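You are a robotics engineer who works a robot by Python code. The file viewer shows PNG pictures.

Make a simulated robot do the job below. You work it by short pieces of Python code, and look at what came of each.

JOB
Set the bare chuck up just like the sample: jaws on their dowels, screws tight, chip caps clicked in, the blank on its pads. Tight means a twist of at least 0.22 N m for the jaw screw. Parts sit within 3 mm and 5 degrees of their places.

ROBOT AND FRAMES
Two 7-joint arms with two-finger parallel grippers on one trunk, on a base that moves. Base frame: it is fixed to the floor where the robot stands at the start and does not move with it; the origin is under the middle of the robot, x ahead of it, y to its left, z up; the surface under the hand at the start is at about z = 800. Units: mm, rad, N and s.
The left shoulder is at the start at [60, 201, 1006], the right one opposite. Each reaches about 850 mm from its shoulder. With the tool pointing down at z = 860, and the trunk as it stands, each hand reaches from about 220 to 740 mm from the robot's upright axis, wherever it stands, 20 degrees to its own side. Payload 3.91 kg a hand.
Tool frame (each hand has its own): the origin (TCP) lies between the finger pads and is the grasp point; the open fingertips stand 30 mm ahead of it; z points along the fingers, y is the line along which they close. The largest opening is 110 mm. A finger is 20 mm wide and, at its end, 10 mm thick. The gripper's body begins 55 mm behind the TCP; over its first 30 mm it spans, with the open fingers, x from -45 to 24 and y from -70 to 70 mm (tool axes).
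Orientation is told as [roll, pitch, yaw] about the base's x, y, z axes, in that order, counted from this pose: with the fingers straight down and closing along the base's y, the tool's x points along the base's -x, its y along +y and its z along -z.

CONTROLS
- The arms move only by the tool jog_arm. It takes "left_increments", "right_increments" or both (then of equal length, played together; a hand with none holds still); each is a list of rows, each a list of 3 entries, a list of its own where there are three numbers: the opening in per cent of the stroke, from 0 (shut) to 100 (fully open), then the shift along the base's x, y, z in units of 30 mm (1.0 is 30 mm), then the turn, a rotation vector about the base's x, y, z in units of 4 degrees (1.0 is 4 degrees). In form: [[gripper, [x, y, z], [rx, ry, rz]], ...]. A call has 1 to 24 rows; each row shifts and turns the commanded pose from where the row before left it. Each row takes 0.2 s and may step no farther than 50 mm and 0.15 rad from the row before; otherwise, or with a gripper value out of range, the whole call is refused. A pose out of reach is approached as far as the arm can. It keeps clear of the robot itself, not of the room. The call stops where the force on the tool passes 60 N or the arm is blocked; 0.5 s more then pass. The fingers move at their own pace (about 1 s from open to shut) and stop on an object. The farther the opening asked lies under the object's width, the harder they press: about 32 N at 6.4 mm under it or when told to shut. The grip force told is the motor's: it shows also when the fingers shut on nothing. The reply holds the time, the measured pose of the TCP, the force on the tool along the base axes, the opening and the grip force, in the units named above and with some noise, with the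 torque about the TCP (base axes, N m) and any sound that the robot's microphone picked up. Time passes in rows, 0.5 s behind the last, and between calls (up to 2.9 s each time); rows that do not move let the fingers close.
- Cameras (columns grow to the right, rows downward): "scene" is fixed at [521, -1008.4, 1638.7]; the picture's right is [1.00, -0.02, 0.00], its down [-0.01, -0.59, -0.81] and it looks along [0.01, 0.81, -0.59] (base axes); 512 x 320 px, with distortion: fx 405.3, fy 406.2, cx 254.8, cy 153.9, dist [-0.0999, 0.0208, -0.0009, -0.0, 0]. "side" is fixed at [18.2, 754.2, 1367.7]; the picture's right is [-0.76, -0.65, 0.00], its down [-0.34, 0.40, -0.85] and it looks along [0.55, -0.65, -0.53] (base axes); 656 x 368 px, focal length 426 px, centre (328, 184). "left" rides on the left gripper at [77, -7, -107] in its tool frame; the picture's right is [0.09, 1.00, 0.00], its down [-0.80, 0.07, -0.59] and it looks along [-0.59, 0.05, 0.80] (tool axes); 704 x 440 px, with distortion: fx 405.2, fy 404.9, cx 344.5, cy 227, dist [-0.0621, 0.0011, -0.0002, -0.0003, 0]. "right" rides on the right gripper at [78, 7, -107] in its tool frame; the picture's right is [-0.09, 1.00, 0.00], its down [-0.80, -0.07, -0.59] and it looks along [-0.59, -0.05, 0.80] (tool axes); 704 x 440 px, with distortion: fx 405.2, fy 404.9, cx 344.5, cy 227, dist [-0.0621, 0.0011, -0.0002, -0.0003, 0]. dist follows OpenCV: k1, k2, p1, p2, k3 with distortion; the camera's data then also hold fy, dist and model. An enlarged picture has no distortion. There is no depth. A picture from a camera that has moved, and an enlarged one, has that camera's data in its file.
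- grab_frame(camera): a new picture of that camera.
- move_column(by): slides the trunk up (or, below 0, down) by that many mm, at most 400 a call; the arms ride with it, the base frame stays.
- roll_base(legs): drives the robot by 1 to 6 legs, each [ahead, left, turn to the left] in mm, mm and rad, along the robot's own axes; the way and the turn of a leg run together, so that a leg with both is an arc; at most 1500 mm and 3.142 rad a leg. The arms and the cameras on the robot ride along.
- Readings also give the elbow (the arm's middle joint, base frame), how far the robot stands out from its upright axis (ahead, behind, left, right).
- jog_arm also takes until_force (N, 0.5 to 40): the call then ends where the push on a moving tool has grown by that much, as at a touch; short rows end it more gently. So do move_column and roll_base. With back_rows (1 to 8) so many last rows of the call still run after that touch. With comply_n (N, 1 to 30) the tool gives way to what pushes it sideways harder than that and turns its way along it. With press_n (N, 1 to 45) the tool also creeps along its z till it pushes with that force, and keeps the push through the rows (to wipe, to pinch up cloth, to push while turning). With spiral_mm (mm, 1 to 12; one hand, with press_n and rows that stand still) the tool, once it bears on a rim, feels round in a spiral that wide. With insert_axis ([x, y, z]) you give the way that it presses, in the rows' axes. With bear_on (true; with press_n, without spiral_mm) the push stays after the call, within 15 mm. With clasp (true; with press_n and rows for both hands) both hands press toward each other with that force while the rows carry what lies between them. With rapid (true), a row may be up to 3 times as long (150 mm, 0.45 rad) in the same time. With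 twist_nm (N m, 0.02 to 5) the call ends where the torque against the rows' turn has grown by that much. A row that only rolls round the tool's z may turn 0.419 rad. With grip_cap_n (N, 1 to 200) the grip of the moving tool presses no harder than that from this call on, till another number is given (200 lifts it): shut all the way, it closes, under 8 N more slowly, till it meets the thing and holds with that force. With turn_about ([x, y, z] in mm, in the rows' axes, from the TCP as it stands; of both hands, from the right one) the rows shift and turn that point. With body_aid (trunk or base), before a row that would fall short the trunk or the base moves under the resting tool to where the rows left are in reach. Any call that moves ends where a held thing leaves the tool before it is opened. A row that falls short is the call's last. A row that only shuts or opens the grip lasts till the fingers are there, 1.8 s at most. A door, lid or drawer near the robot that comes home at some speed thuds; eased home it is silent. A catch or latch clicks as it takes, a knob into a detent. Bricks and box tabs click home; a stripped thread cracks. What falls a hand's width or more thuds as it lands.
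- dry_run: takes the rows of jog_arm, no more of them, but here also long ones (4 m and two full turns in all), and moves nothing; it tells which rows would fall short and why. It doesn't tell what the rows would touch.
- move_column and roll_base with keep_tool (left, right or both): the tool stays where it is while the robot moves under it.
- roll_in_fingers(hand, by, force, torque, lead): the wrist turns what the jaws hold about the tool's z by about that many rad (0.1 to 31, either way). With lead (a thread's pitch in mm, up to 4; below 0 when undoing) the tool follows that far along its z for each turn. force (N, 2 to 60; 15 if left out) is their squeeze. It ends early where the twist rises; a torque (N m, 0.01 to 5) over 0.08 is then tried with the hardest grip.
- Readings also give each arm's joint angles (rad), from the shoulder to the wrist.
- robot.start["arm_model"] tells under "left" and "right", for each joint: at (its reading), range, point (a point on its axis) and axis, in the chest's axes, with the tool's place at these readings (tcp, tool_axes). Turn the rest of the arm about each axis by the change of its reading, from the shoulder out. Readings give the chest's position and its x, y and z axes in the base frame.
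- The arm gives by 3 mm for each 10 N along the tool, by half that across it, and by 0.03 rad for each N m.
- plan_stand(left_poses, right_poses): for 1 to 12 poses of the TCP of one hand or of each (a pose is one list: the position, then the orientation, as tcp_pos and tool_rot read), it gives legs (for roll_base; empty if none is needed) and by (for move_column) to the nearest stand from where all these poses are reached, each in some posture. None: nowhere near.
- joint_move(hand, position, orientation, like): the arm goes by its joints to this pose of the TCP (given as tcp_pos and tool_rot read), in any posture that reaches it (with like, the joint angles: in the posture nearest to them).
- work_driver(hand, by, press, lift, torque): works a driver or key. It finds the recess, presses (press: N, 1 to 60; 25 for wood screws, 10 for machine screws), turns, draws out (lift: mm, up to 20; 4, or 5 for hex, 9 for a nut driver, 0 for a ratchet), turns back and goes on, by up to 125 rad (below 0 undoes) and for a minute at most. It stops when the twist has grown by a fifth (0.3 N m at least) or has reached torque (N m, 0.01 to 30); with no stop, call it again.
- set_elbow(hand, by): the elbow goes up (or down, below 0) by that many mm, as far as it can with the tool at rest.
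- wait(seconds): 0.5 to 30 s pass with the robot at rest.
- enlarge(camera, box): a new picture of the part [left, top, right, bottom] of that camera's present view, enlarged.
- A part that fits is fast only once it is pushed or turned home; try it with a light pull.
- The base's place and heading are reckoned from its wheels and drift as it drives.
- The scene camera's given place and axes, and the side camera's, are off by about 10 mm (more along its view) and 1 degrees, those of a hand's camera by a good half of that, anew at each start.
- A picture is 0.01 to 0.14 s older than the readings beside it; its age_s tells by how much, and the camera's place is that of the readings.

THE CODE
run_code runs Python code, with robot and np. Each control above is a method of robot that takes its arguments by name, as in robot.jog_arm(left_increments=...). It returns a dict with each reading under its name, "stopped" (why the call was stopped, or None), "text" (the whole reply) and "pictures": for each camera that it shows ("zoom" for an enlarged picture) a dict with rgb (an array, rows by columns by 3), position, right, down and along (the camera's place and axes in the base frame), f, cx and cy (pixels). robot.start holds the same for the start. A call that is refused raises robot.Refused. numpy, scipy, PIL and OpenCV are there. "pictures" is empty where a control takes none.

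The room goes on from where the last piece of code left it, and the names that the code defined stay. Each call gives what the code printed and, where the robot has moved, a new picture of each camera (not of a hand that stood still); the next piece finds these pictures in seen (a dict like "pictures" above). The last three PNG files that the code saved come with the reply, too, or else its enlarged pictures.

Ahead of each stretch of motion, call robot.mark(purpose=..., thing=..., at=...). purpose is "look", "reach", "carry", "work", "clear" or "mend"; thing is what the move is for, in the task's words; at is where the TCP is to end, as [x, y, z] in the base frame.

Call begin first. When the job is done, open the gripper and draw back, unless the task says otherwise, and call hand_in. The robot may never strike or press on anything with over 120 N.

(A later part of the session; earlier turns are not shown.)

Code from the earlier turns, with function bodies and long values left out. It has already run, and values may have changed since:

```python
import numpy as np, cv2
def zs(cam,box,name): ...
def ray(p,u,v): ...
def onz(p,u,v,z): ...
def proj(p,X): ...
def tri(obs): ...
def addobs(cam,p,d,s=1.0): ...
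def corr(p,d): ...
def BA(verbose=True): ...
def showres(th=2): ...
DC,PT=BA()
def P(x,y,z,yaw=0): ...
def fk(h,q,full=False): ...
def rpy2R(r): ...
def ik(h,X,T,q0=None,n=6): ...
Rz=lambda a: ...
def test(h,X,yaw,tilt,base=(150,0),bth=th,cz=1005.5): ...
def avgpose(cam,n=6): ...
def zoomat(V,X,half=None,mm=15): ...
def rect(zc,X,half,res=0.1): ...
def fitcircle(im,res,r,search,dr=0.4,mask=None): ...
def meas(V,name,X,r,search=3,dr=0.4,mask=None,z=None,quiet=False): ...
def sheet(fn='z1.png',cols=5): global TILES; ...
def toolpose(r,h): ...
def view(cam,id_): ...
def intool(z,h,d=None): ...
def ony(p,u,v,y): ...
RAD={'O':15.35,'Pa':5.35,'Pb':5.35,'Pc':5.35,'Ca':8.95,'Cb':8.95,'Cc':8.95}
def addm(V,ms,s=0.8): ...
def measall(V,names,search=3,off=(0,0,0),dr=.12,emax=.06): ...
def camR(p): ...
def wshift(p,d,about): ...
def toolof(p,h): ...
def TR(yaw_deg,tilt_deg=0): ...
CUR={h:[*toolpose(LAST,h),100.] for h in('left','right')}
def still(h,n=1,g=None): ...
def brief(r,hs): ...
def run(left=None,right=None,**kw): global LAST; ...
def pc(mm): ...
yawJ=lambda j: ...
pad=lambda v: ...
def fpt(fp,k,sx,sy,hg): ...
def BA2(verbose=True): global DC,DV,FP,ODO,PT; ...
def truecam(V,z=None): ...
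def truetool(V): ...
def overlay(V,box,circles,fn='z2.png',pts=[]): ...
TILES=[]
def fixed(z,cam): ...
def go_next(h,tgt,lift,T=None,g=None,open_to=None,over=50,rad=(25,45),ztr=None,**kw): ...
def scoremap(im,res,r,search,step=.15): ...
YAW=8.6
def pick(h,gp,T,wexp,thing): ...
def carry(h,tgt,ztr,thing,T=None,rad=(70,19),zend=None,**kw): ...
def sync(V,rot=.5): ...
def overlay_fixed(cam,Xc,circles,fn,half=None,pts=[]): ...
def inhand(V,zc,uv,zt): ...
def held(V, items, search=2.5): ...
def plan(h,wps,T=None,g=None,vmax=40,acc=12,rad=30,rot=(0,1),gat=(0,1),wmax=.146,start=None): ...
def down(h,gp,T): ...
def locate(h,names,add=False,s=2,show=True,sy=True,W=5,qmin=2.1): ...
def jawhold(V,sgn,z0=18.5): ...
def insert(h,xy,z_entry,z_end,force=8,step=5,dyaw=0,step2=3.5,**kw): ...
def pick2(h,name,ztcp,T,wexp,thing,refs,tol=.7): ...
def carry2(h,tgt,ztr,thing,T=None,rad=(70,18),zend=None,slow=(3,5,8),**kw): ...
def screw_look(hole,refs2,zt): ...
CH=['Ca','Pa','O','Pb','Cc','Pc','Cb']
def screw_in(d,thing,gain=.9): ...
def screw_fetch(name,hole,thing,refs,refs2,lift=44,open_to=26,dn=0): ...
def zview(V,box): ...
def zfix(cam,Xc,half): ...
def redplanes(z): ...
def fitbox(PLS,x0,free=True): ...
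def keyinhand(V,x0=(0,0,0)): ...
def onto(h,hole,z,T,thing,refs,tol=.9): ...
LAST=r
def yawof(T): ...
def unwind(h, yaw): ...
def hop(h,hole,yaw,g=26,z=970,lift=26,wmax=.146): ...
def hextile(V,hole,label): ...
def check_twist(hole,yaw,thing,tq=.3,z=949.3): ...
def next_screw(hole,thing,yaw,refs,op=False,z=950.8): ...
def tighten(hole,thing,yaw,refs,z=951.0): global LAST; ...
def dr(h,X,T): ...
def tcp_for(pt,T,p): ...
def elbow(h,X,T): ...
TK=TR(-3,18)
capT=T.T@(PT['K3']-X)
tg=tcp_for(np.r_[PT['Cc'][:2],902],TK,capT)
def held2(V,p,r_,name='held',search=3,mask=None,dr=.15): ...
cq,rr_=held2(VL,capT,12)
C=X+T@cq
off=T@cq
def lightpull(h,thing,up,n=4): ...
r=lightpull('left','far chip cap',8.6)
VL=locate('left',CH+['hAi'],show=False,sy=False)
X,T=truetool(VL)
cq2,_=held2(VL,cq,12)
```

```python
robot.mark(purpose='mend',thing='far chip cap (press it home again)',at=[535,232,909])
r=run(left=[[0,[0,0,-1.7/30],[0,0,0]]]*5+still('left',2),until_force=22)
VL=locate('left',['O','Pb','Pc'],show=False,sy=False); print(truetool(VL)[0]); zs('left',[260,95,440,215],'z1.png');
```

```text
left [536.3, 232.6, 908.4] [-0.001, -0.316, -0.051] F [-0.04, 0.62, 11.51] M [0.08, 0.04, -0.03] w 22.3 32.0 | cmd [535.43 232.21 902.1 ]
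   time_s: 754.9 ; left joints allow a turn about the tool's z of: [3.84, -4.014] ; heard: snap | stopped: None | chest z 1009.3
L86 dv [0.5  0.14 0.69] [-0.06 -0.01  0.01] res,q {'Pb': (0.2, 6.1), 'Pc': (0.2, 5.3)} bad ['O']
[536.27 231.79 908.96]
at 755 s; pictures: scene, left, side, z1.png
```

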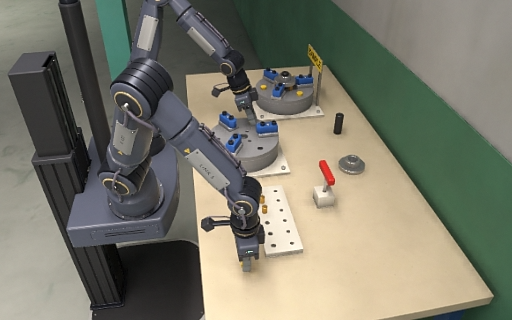

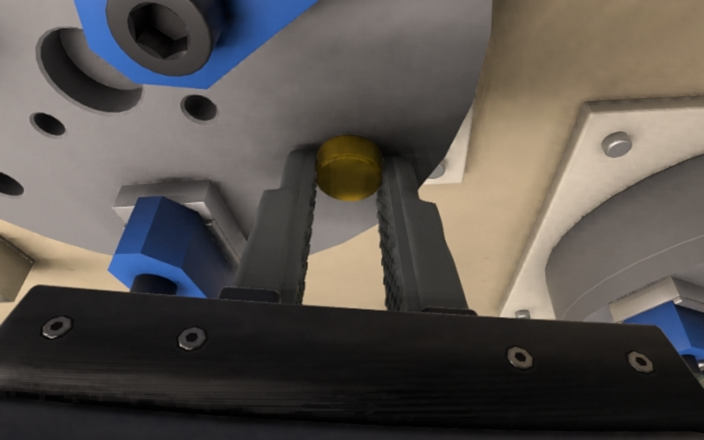

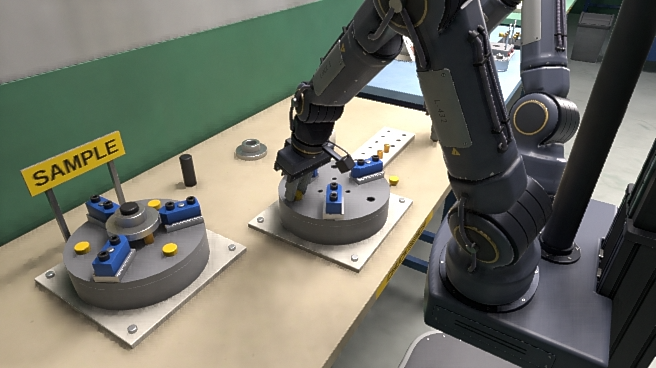

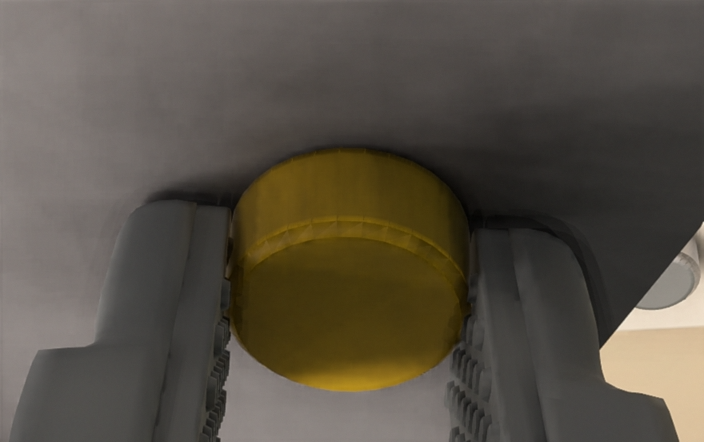

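```python
r=lightpull('left','far chip cap',5.9)
VL=locate('left',['O','Pb','Pc'],show=False,sy=False); print(truetool(VL)[0]); zs('left',[260,95,440,215],'z1.png');
```

```text
left [536.4, 232.5, 908.5] [-0.001, -0.316, -0.051] F [3.09, -0.15, -1.65] M [0.07, -0.11, -0.07] w 22.3 31.7 | cmd [535.43 232.21 908.  ]
   time_s: 756.2 ; left joints allow a turn about the tool's z of: [3.84, -4.014] | stopped: None | chest z 1006.3
  rose 0.10000000000002274
L87 dv [0.52 0.07 0.7 ] [-0.06 -0.01  0.01] res,q {'Pb': (0.2, 6.1), 'Pc': (0.2, 5.5)} bad ['O']
[536.31 231.76 908.95]
at 756 s; pictures: scene, side, z1.png
```

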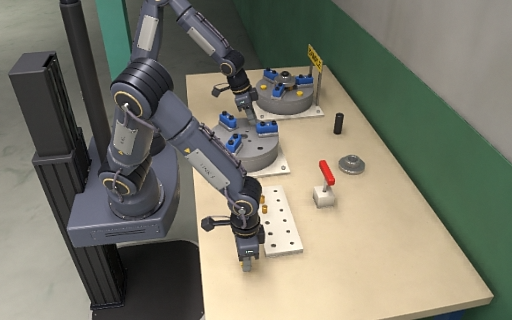

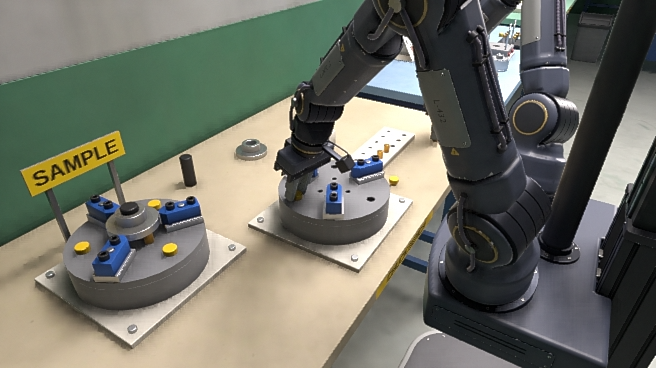

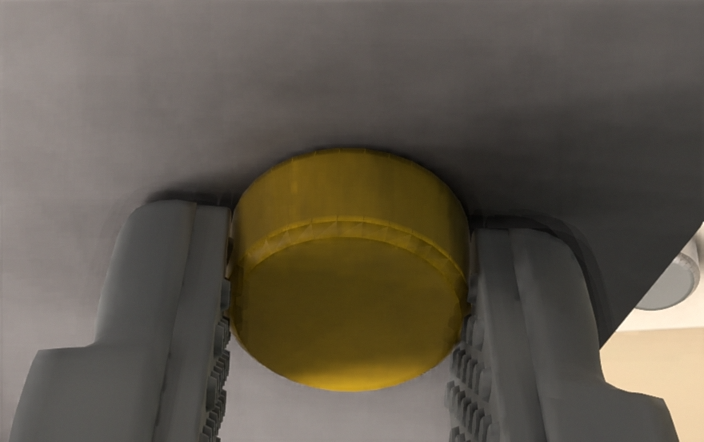

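```python
X=CUR['left'][0]; rl=still('left',1,pc(38)); CUR['left'][2]=pc(38)
rl+=plan('left',[X+[0,0,85],[520,430,1020]],TR(5,25),rad=45,rot=(.2,1))
X,T0,g=CUR['right']; tg=np.r_[PT['Cb'][:2],927]
rr=[[0,[0,0,4/30],[0,0,0]]]+plan('right',[np.r_[X[:2],950],np.r_[tg[:2],965],tg],TR(YAW),rad=[80,28],start=[X+[0,0,4],T0,0])+still('right',1)
print(len(rl),len(rr))
robot.mark(purpose='carry',thing='second chip cap (left hand draws aside)',at=np.r_[tg[:2],910].round().tolist())
r=run(left=rl,right=rr)
PT['kCc']=np.r_[PT['Cc'][:2],885.2]; RAD['kCc']=12.04
V=locate('right',['O','Pa','Pb','Pc','Cb','hAi','hAo','hBi','Pd1','kCc']); X,T=truetool(V)
cq,_=held2(V,[0,0,25],12.04); TILES.clear(); C=X+T@cq; print(C,PT['Cb'])
zc=overlay(V,[250,105,430,225],[(C,12,(255,0,0)),(C-[0,0,17],8.5,(255,0,0)),(PT['Cb'],8.95,(0,255,0))])
overlay_fixed('side',PT['Cc']+[0,0,10],[(np.r_[PT['Cc'][:2],885.2],12,(0,255,0))],'z3.png');
```

```text
12 19
left [519.7, 429.3, 1020.5] [0.004, -0.435, 0.09] F [0.8, -0.3, -0.5] M [0.03, -0.02, 0.03] w 38.7 0.1 | cmd [ 520.  430. 1020.]
right [561.5, 80.9, 926.2] [0.003, 0.009, 0.159] F [-0.7, 0.5, 0.3] M [0.01, 0.04, -0.02] w 22.2 31.7 | cmd [563.47  80.98 927.  ]
   time_s: 760.9 ; left joints allow a turn about the tool's z of: [2.793, -3.316] ; right joints allow a turn about the tool's z of: [3.316, -4.189] | stopped: None | chest z 1006.5
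R88 dv [ 0.33  0.59 -0.34] [-0.79 -0.11  0.58] res,q {'O': (2.3, 3.4), 'Pb': (0.5, 4.0), 'Pc': (0.9, 5.3), 'hAi': (1.6, 3.0), 'Pd1': (0.8, 3.9), 'kCc': (5.6, 2.9)} bad ['Cb']
sync right [-0.98 -0.58 -0.52] [0.83 7.56 7.95]
 held held [ 0.01 -0.06 25.  ] r 11.93 e 0.028
[562.29  80.36 901.48] [563.47  80.98 874.97]
at 761 s; pictures: scene, right, left, side, z1.png, z2.png, z3.png
```

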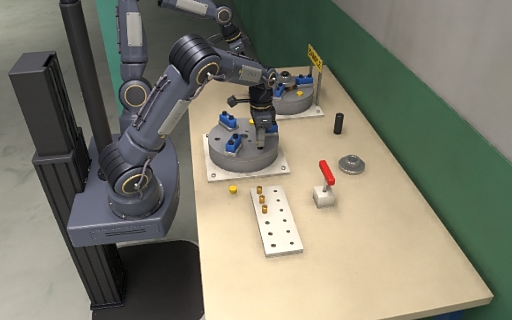

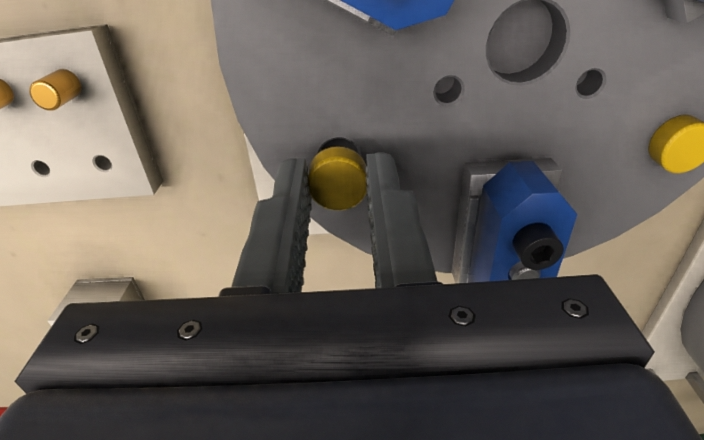

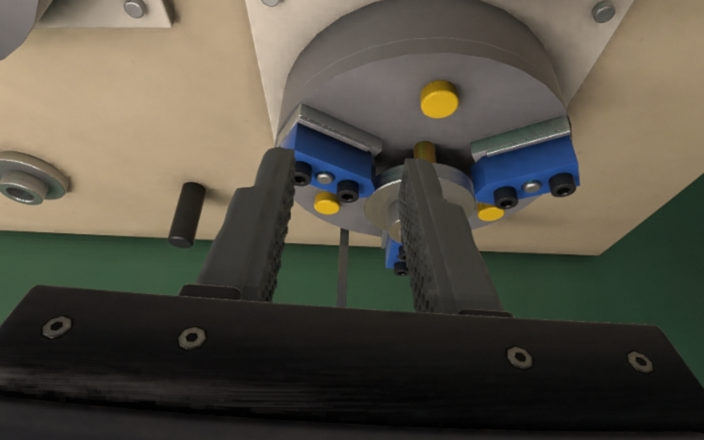

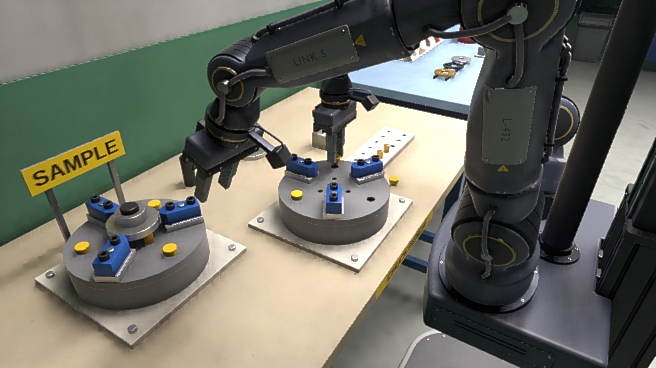

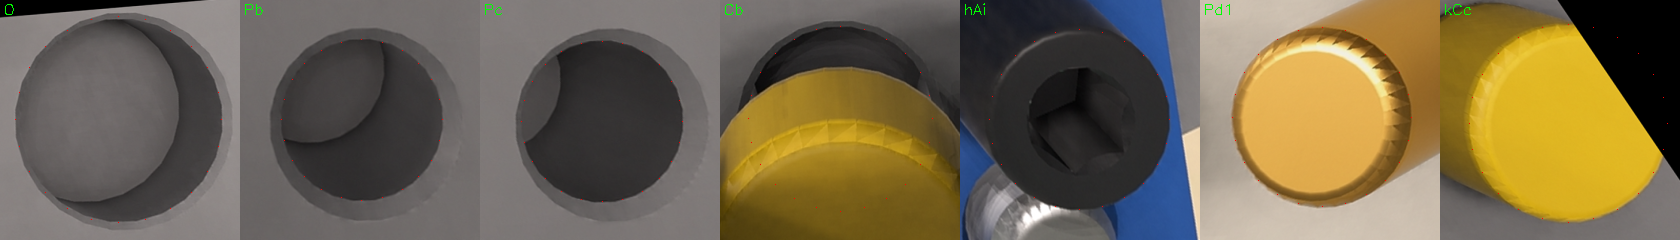

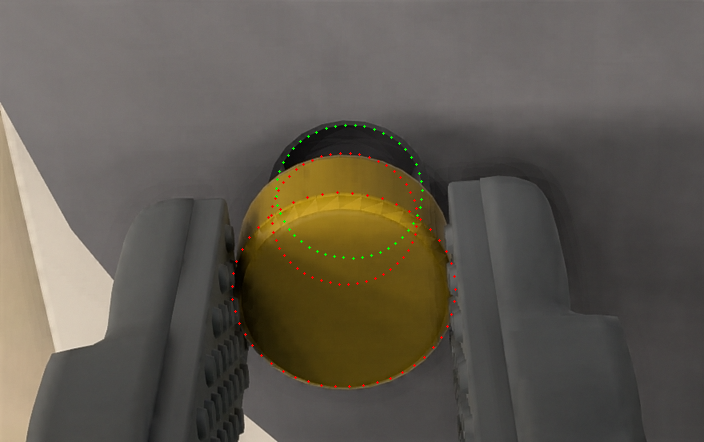

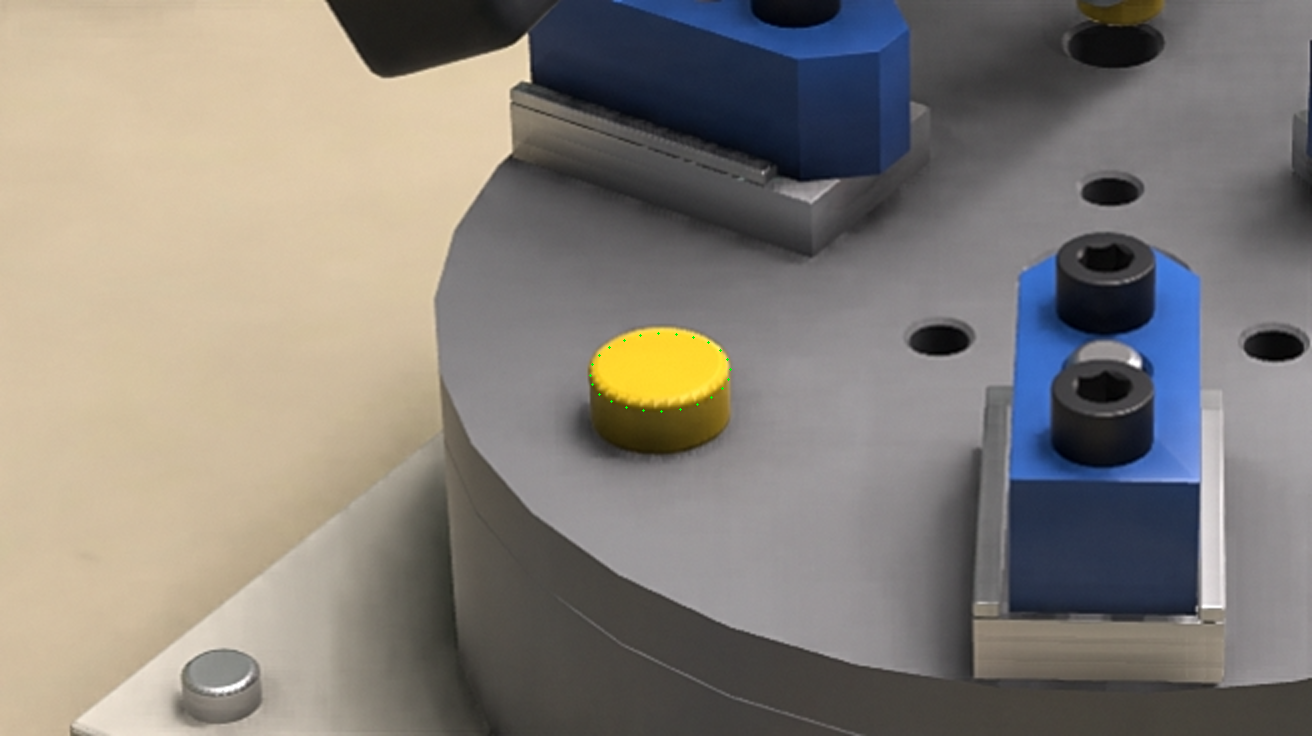

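```python
off=T@cq
robot.mark(purpose='work',thing='second chip cap (press until it clicks)',at=np.r_[PT['Cb'][:2],910].round().tolist())
r=insert('right',PT['Cb'][:2]-off[:2],920,905,force=22,step=2.5,step2=2)
V=locate('right',['O','Pb','Pc','hAi','Pd1'],show=False,sy=False); X,T=truetool(V); cq2,_=held2(V,cq,12); TILES.clear(); print(X,X+T@cq2)
overlay_fixed('side',PT['Cb']+[0,0,10],[(np.r_[PT['Cb'][:2],885.2],12,(0,255,0))],'z3.png');
```

```text
right [563.3, 80.1, 909.7] [0.002, 0.008, 0.15] F [-6.9, -0.3, 12.4] M [-0.05, 0.16, 0.01] w 22.2 31.9 | cmd [563.66  81.03 905.  ]
   time_s: 763.4 ; right joints allow a turn about the tool's z of: [3.316, -4.189] ; heard: snap | stopped: None | chest z 1007.6
R89 dv [ 1.33 -0.08  1.97] [-0.3  -0.08  0.3 ] res,q {'O': (2.1, 3.3), 'Pb': (0.1, 4.1), 'Pc': (0.8, 5.8), 'Pd1': (0.9, 3.4)} bad ['hAi']
 held held [-0.04  0.05 25.  ] r 11.94 e 0.060
[564.27  81.02 911.44] [564.1   81.07 886.44]
at 763 s; pictures: scene, right, side, z3.png
```

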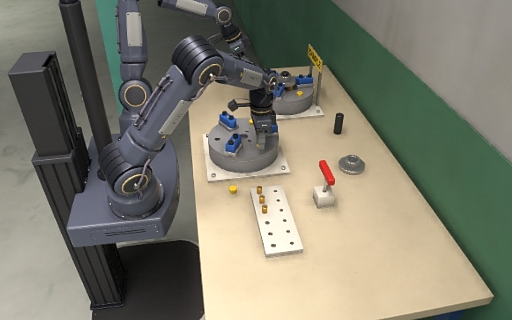

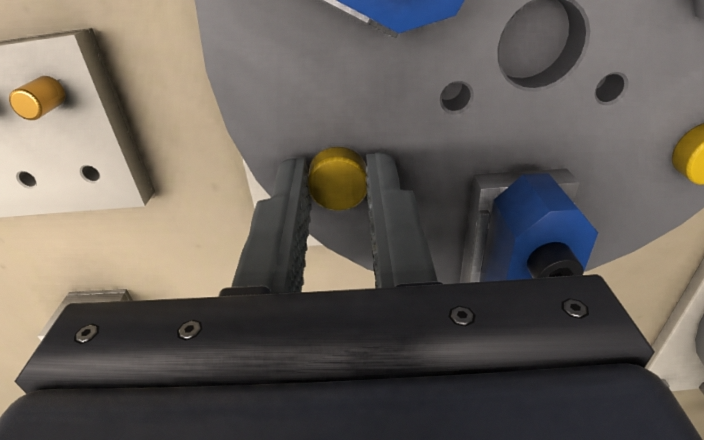

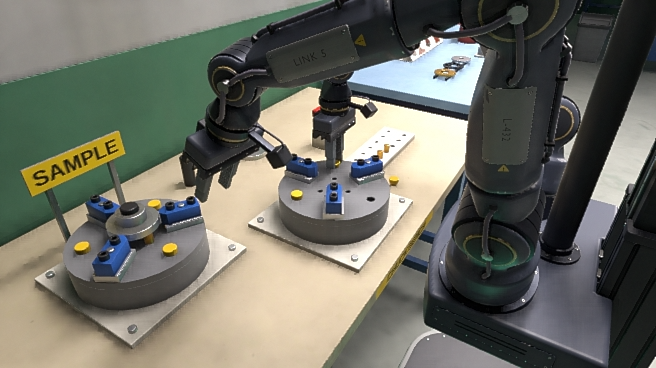

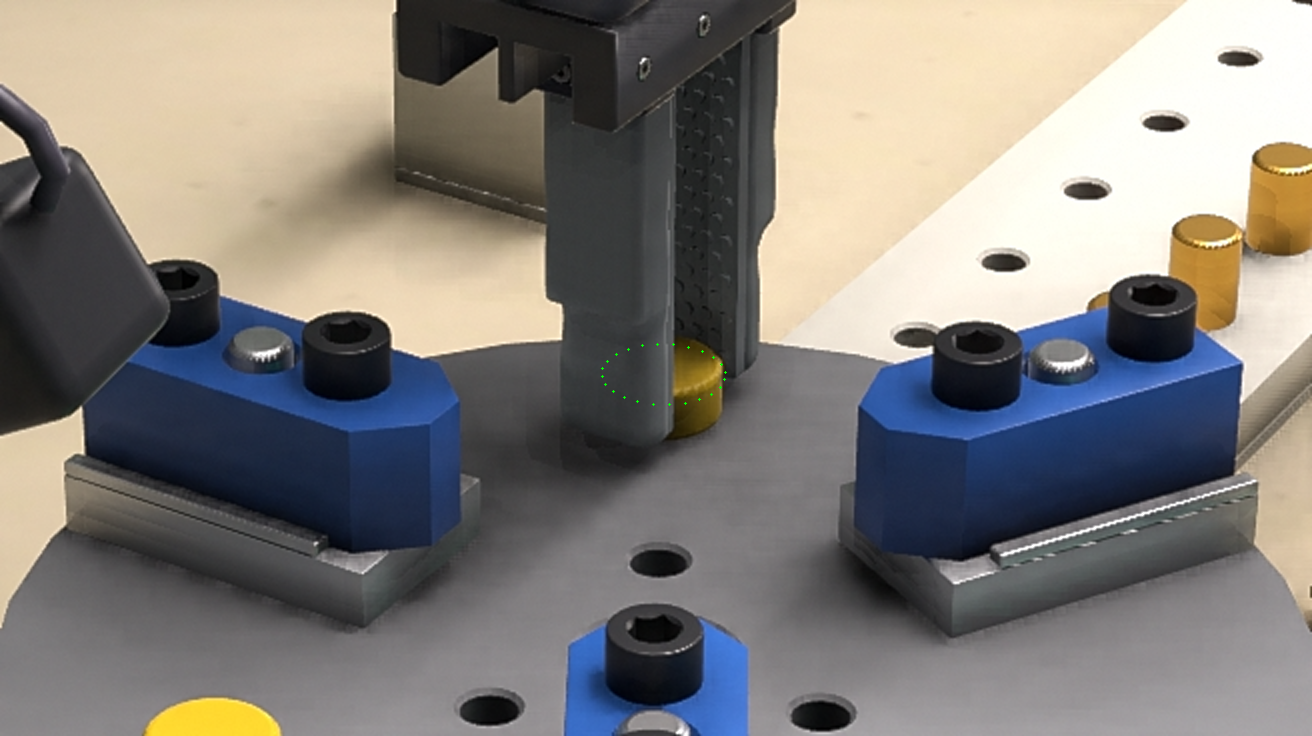

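```python
def gentle(h,thing):
    F=LAST.get(h+'_mean force',LAST[h+'_contact_force'])[2]
    r=lightpull(h,thing,(F+1.5)/2.9,n=3); F2=r[h+'_mean force'][2]
    if F2>-.8 and 'pop' not in r['text']:
        k=max((F-F2)/((F+1.5)/2.9),1.8); r=lightpull(h,thing,min((F2+1.8)/k,2),n=1)
    return r
r=gentle('right','second chip cap')
```

```text
right [563.3, 80.1, 909.7] [0.002, 0.006, 0.15] F [-2.12, 1.84, -0.45] M [0.04, 0.07, 0.02] w 22.2 31.5 | cmd [563.66  81.03 909.79]
   time_s: 764.5 ; right joints allow a turn about the tool's z of: [3.316, -4.189] | stopped: None | chest z 1006.6
  rose 0.0
right [563.3, 80.1, 909.7] [0.0, 0.006, 0.15] F [-2.06, 0.43, -0.45] M [-0.03, 0.08, 0.0] w 22.2 32.0 | cmd [563.66  81.03 910.3 ]
   time_s: 765.2 ; right joints allow a turn about the tool's z of: [3.316, -4.189] | stopped: None | chest z 1006.7
  rose 0.0
at 765 s; pictures: scene, side
```

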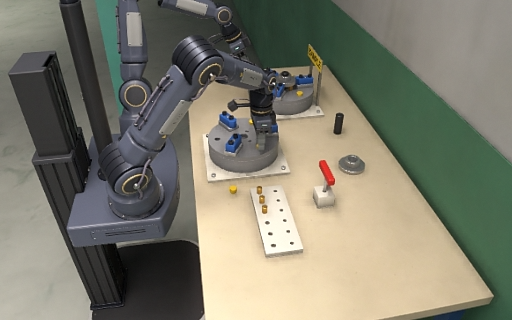

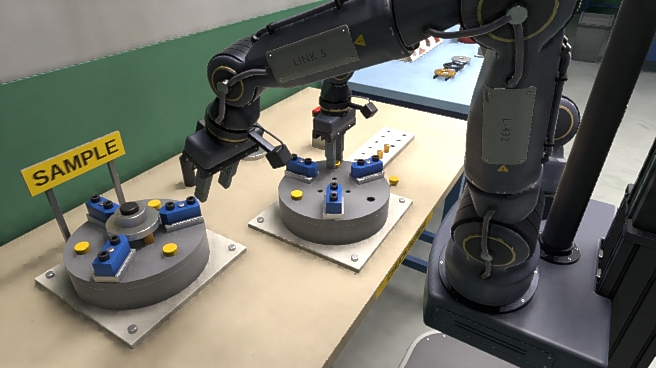

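```python
r=lightpull('right','second chip cap',0.9,n=1)
assert 'pop' not in r['text']
CUR['right'][0]=CUR['right'][0]+[0,0,.8]
robot.mark(purpose='reach',thing='third chip cap',at=np.r_[PT['K1'][:2],842].round().tolist())
r=run(right=go_next('right',np.r_[PT['K1'][:2],866],50,T=TR(YAW),open_to=38,g=pc(42),over=85,rad=(26,45))+still('right',1,pc(42)))
V=locate('right',['K1','Pd1','Pd2','Pd3'],show=False); print(CUR['right'][0],PT['K1'])
```

```text
right [563.3, 80.1, 909.7] [0.0, 0.006, 0.15] F [-3.01, 1.03, -3.53] M [0.09, 0.11, -0.03] w 22.2 31.9 | cmd [563.66  81.03 911.2 ]
   time_s: 765.9 ; right joints allow a turn about the tool's z of: [3.316, -4.189] | stopped: None | chest z 1006.6
  rose 0.0
right [479.0, -47.2, 864.0] [0.001, 0.002, 0.151] F [-0.4, 0.0, -0.3] M [-0.02, -0.01, 0.0] w 42.4 0.1 | cmd [477.08 -47.53 866.  ]
   time_s: 768.9 ; right joints allow a turn about the tool's z of: [3.665, -4.363] | stopped: None | chest z 1006.8
R90 dv [ 0.72 -1.18  0.3 ] [-0.04 -0.03  0.  ] res,q {'K1': (0.5, 2.4)} bad ['Pd1', 'Pd2']
sync right [ 3.44  0.08 -2.13] [ 1.48  2.94 -0.22]
[480.52 -47.46 863.87] [477.08 -47.53 817.57]
at 769 s; pictures: scene, right, side, 1063_zoom.png, 1064_zoom.png, 1065_zoom.png
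```

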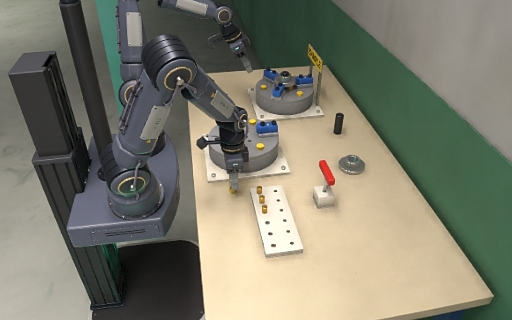

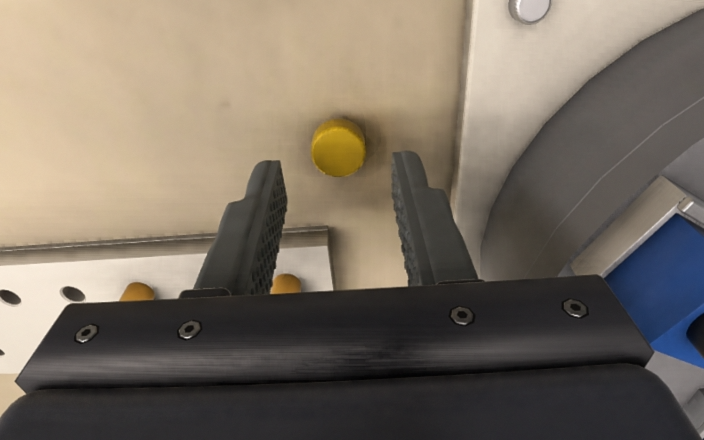

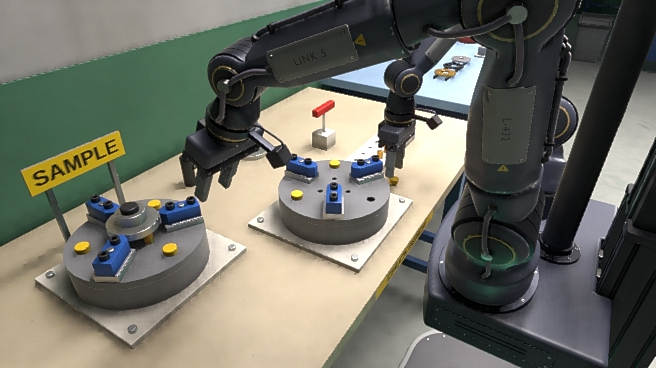

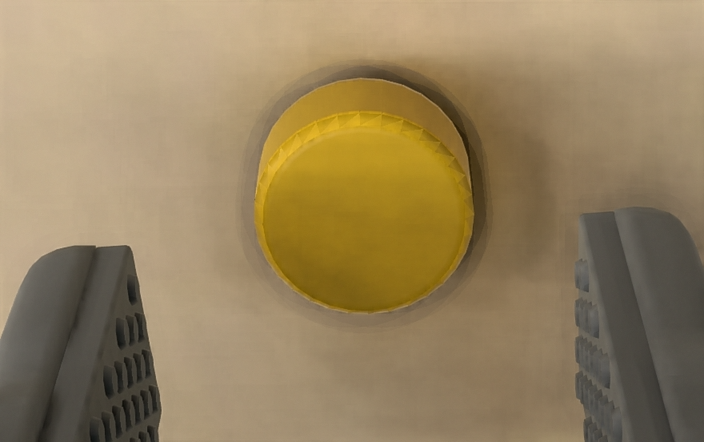

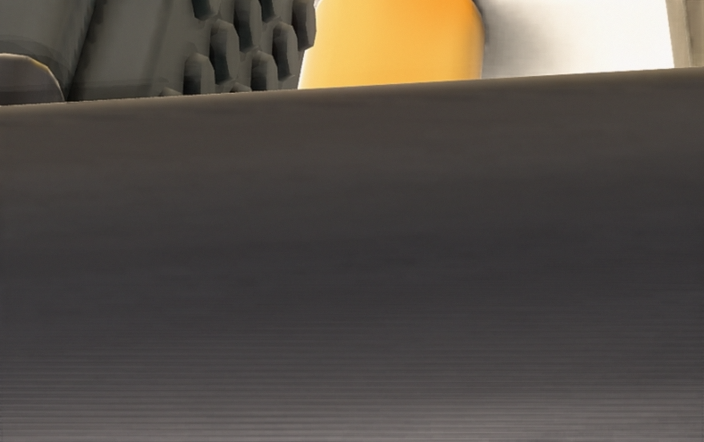

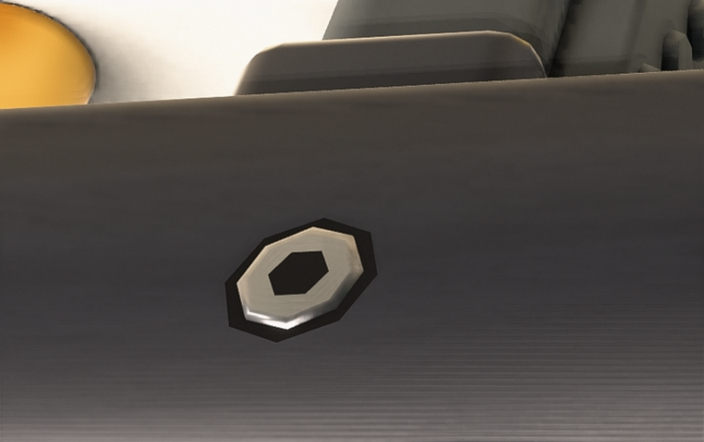

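```python
zg=pick2('right','K1',842.3,TR(YAW),24,'third chip cap',['K1'],tol=2.5)
r=carry2('right',np.r_[PT['Ca'][:2],927],(985,978),'third chip cap',T=TR(YAW),rad=(45,32),zend=910,slow=(4,))
V=locate('right',['O','Pa','Pb','Pc','hBi','hBo','hCi','hCo']); X,T=truetool(V)
cq,_=held2(V,[0,0,zg-817.6],12.04); TILES.clear(); C=X+T@cq; print(C,PT['Ca'])
zc=overlay(V,[250,105,430,225],[(C,12,(255,0,0)),(C-[0,0,17],8.5,(255,0,0)),(PT['Ca'],8.95,(0,255,0))])
```

```text
right [476.3, -48.7, 844.4] [0.001, 0.002, 0.151] F [0.3, -0.1, -0.4] M [0.01, 0.03, 0.0] w 42.4 0.0 | cmd [477.08 -47.53 842.3 ]
   time_s: 770.1 ; right joints allow a turn about the tool's z of: [3.665, -4.363] | stopped: None | chest z 1006.8
R91 dv [-0.41 -1.35 -0.28] [-0.03  0.01 -0.  ] res,q {'K1': (0.5, 2.5)} bad []
sync right [-0.84 -0.47  2.45] [0.96 2.29 2.11]
  centring [-0.96  0.3 ] z 844.75246781629
right [473.8, -48.0, 845.1] [0.0, -0.002, 0.151] F [-0.19, -0.36, 0.19] M [0.0, 0.02, -0.03] w 22.6 31.9 | cmd [476.24 -48.01 844.75]
   time_s: 771.1 ; right joints allow a turn about the tool's z of: [3.665, -4.363] | stopped: None | chest z 1006.8
right [419.9, 137.1, 924.2] [-0.001, -0.004, 0.151] F [-1.6, -0.3, -0.9] M [0.01, -0.01, 0.0] w 22.6 32.3 | cmd [421.36 136.08 927.  ]
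   time_s: 774.3 ; right joints allow a turn about the tool's z of: [2.618, -4.712] | stopped: None | chest z 1006.8
R92 dv [1.49 0.28 1.13] [-0.05 -0.06  0.07] res,q {'Pa': (0.1, 5.6), 'hBo': (0.4, 2.2)} bad ['O', 'Pc', 'hCo']
sync right [-0.91  1.   -1.5 ] [-0.53 -2.33 -1.6 ]
 held held [-1.31 -0.05 27.16] r 11.93 e 0.050
[421.81 137.21 898.35] [421.36 136.08 874.98]
at 774 s; pictures: scene, right, side, z1.png, z2.png
```

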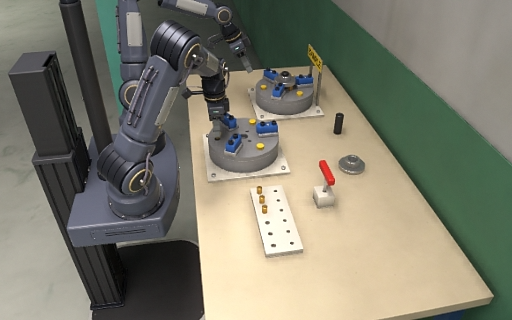

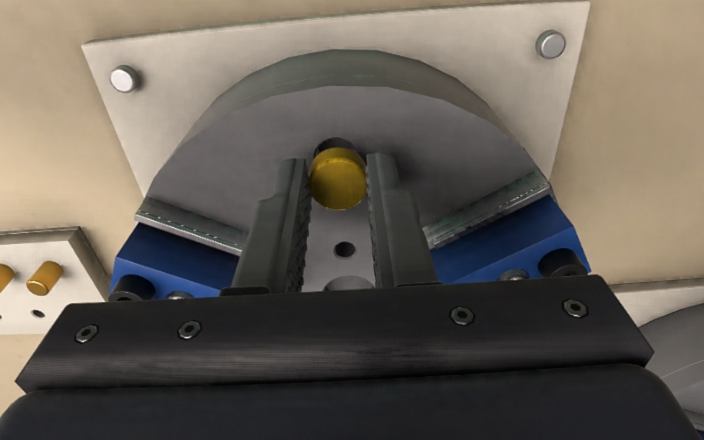

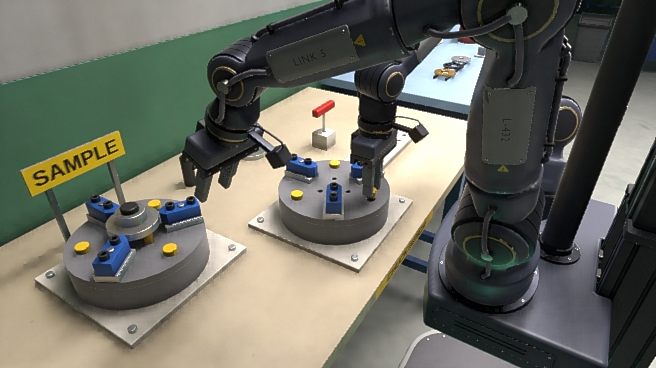

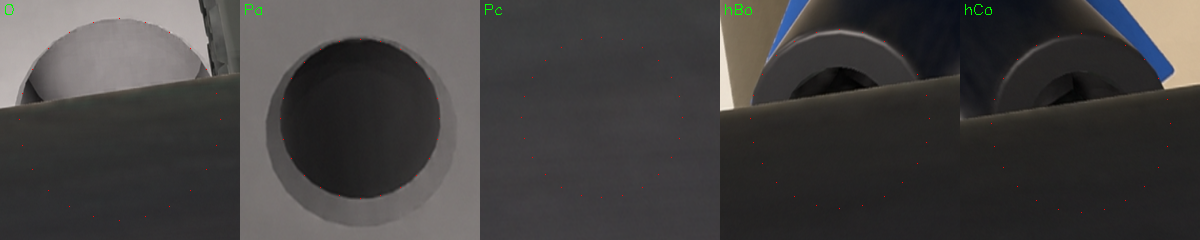

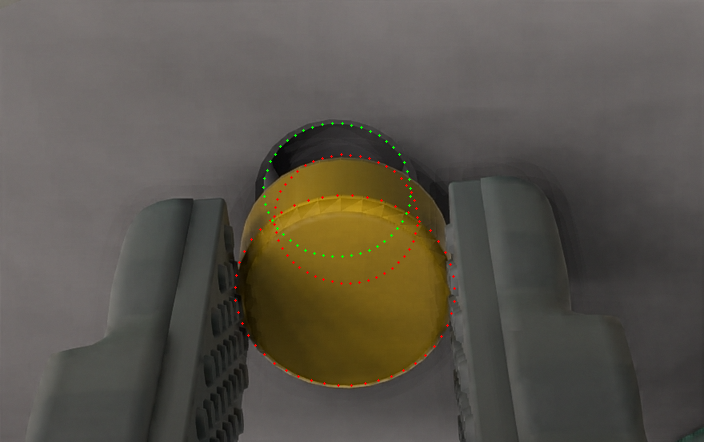

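```python
off=T@cq
robot.mark(purpose='work',thing='third chip cap (press until it clicks)',at=np.r_[PT['Ca'][:2],913].round().tolist())
r=insert('right',PT['Ca'][:2]-off[:2],921.5,907.8,force=22,step=2.2,step2=2)
snap='snap' in r['text']
overlay_fixed('side',PT['Ca']+[0,0,10],[(np.r_[PT['Ca'][:2],885.2],12,(0,255,0))],'z3.png');
if snap:
    F=r['right_contact_force'][2]; r=lightpull('right','third chip cap',(F+2.2)/2.6,n=3)
```

```text
right [419.8, 135.7, 913.1] [0.003, -0.006, 0.151] F [2.1, 0.7, 10.5] M [-0.01, -0.04, 0.02] w 22.6 31.9 | cmd [419.99 135.94 907.8 ]
   time_s: 776.5 ; right joints allow a turn about the tool's z of: [2.618, -4.712] ; heard: snap | stopped: None | chest z 1007.0
right [419.8, 135.7, 913.1] [0.005, -0.006, 0.151] F [1.37, 4.97, -3.83] M [0.15, -0.05, 0.0] w 22.6 31.7 | cmd [419.99 135.94 912.68]
   time_s: 777.6 ; right joints allow a turn about the tool's z of: [2.618, -4.712] | stopped: None | chest z 1006.7
  rose 0.0
at 778 s; pictures: scene, right, side, z3.png
```

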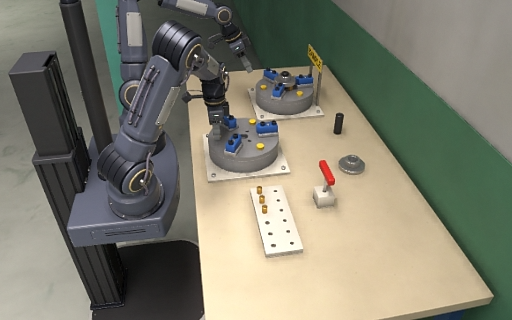

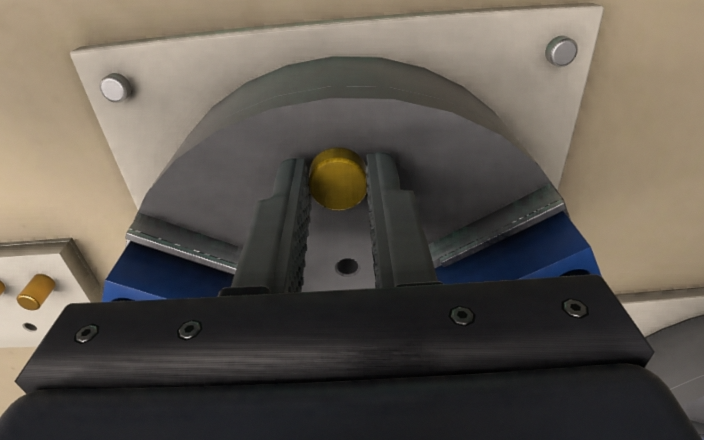

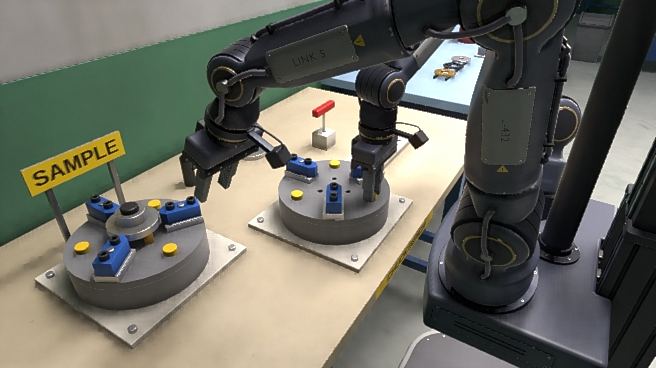

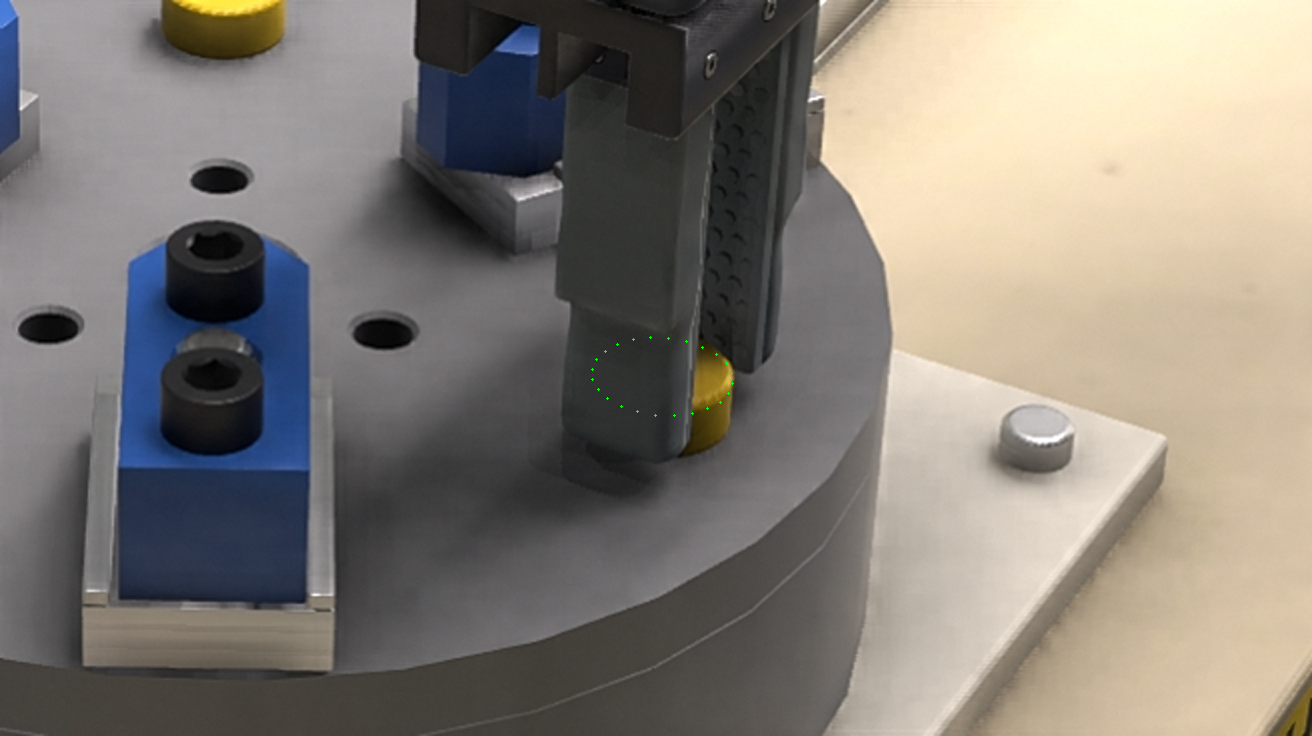

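```python
for k in('Ca','Cb','Cc'): PT['k'+k]=np.r_[PT[k][:2],885.9]; RAD['k'+k]=12.0
def pad_fetch(name,hole,thing,refs,lift,open_to):
    robot.mark(purpose='reach',thing=thing,at=np.r_[PT[name][:2],858].round().tolist())
    r=run(right=go_next('right',np.r_[PT[name][:2],883],lift,T=TR(YAW),open_to=open_to,g=pc(30),gat=(.35,1),over=90,rad=(22,50))+still('right',1,pc(30)))
    assert not r['stopped']
    V=locate('right',refs,show=False); assert len(V['ms'])>=1
    zg=pick2('right',name,858,TR(YAW),16,thing,refs,tol=.9)
    r=carry2('right',np.r_[PT[hole][:2],937],(1002,1002),thing,T=TR(YAW),rad=(70,22),zend=916); assert not r['stopped']
    V=locate('right',['O','Pa','Pb','Pc','kCa','kCb','kCc','hAi','hAo','hBi','hBo','hCi','hCo']+[k for k in PT if k.startswith('pP')]); X,T=truetool(V)
    q,_=held2(V,[0,0,zg-PT[name][2]],7.95); TILES.clear(); C=X+T@q; print(C,PT[hole])
    cs_=[(C,8,(255,0,0)),(C+T@[0,0,21],8,(255,0,0)),(C+T@[0,0,30],5,(255,255,0)),(PT[hole],5.35,(0,255,0))]
    overlay(V,[260,100,420,215],cs_); overlay_fixed('side',PT[hole]+[0,0,15],cs_,'z3.png')
    return dict(q=q,T=T,hole=hole)
d=pad_fetch('Pd1','Pc','first pad',['Pd1','Pd2','Pd3'],78,38)
```

```text
right [557.5, -74.5, 883.9] [0.002, 0.0, 0.148] F [0.5, 0.4, 0.3] M [0.01, -0.01, -0.01] w 30.4 0.0 | cmd [557.6  -70.43 883.  ]
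   time_s: 782.3 ; right joints allow a turn about the tool's z of: [3.84, -4.014] | stopped: None | chest z 1007.7
R93 dv [ 0.2  -0.99  0.26] [ 0.13  0.02 -0.38] res,q {'Pd1': (2.0, 3.0), 'Pd2': (0.1, 3.4), 'Pd3': (1.9, 4.5)} bad []
sync right [-0.78 -3.27  0.97] [ 1.47 -0.04 -0.59]
right [556.4, -68.6, 857.5] [0.002, 0.002, 0.148] F [-0.2, -0.3, -0.7] M [0.03, -0.01, -0.01] w 30.4 0.0 | cmd [557.6  -70.43 858.  ]
   time_s: 783.6 ; right joints allow a turn about the tool's z of: [3.84, -4.014] | stopped: None | chest z 1007.7
R94 dv [ 1.27 -0.95  0.53] [ 0.08 -0.   -0.17] res,q {'Pd1': (1.2, 2.7), 'Pd2': (0.4, 3.7), 'Pd3': (1.0, 4.7)} bad []
sync right [0.02 1.84 0.61] [ 1.39  1.62 -2.18]
  centring [ 0.26 -1.84] z 858.6097221008725
right [557.4, -70.2, 857.1] [0.002, 0.002, 0.148] F [0.0, -0.1, -0.1] M [-0.02, 0.03, -0.01] w 14.6 32.1 | cmd [557.63 -70.27 858.61]
   time_s: 784.5 ; right joints allow a turn about the tool's z of: [3.84, -4.014] | stopped: None | chest z 1007.6
right [520.4, 180.8, 935.0] [0.002, 0.002, 0.148] F [-0.4, -0.6, -0.9] M [-0.01, 0.01, -0.02] w 14.5 32.1 | cmd [520.63 181.17 937.  ]
   time_s: 788.4 ; right joints allow a turn about the tool's z of: [2.967, -4.363] | stopped: None | chest z 1005.4
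R95 dv [-0.97 -1.25 -0.76] [-0.02  0.3  -0.12] res,q {'O': (0.2, 3.1), 'Pa': (0.6, 4.1), 'Pb': (0.5, 5.0), 'Pc': (1.0, 2.2), 'kCb': (1.6, 3.9), 'kCc': (0.7, 2.9), 'hBi': (0.3, 2.6), 'hCi': (1.4, 2.4)} bad ['hAi']
sync right [-0.22 -0.22 -2.11] [ 0.98 -0.36 -1.25]
 held held [ 0.4  -0.02 19.8 ] r 7.87 e 0.040
[520.03 180.88 915.09] [520.63 181.17 874.98]
at 788 s; pictures: scene, right, side, z1.png, z2.png, z3.png
```

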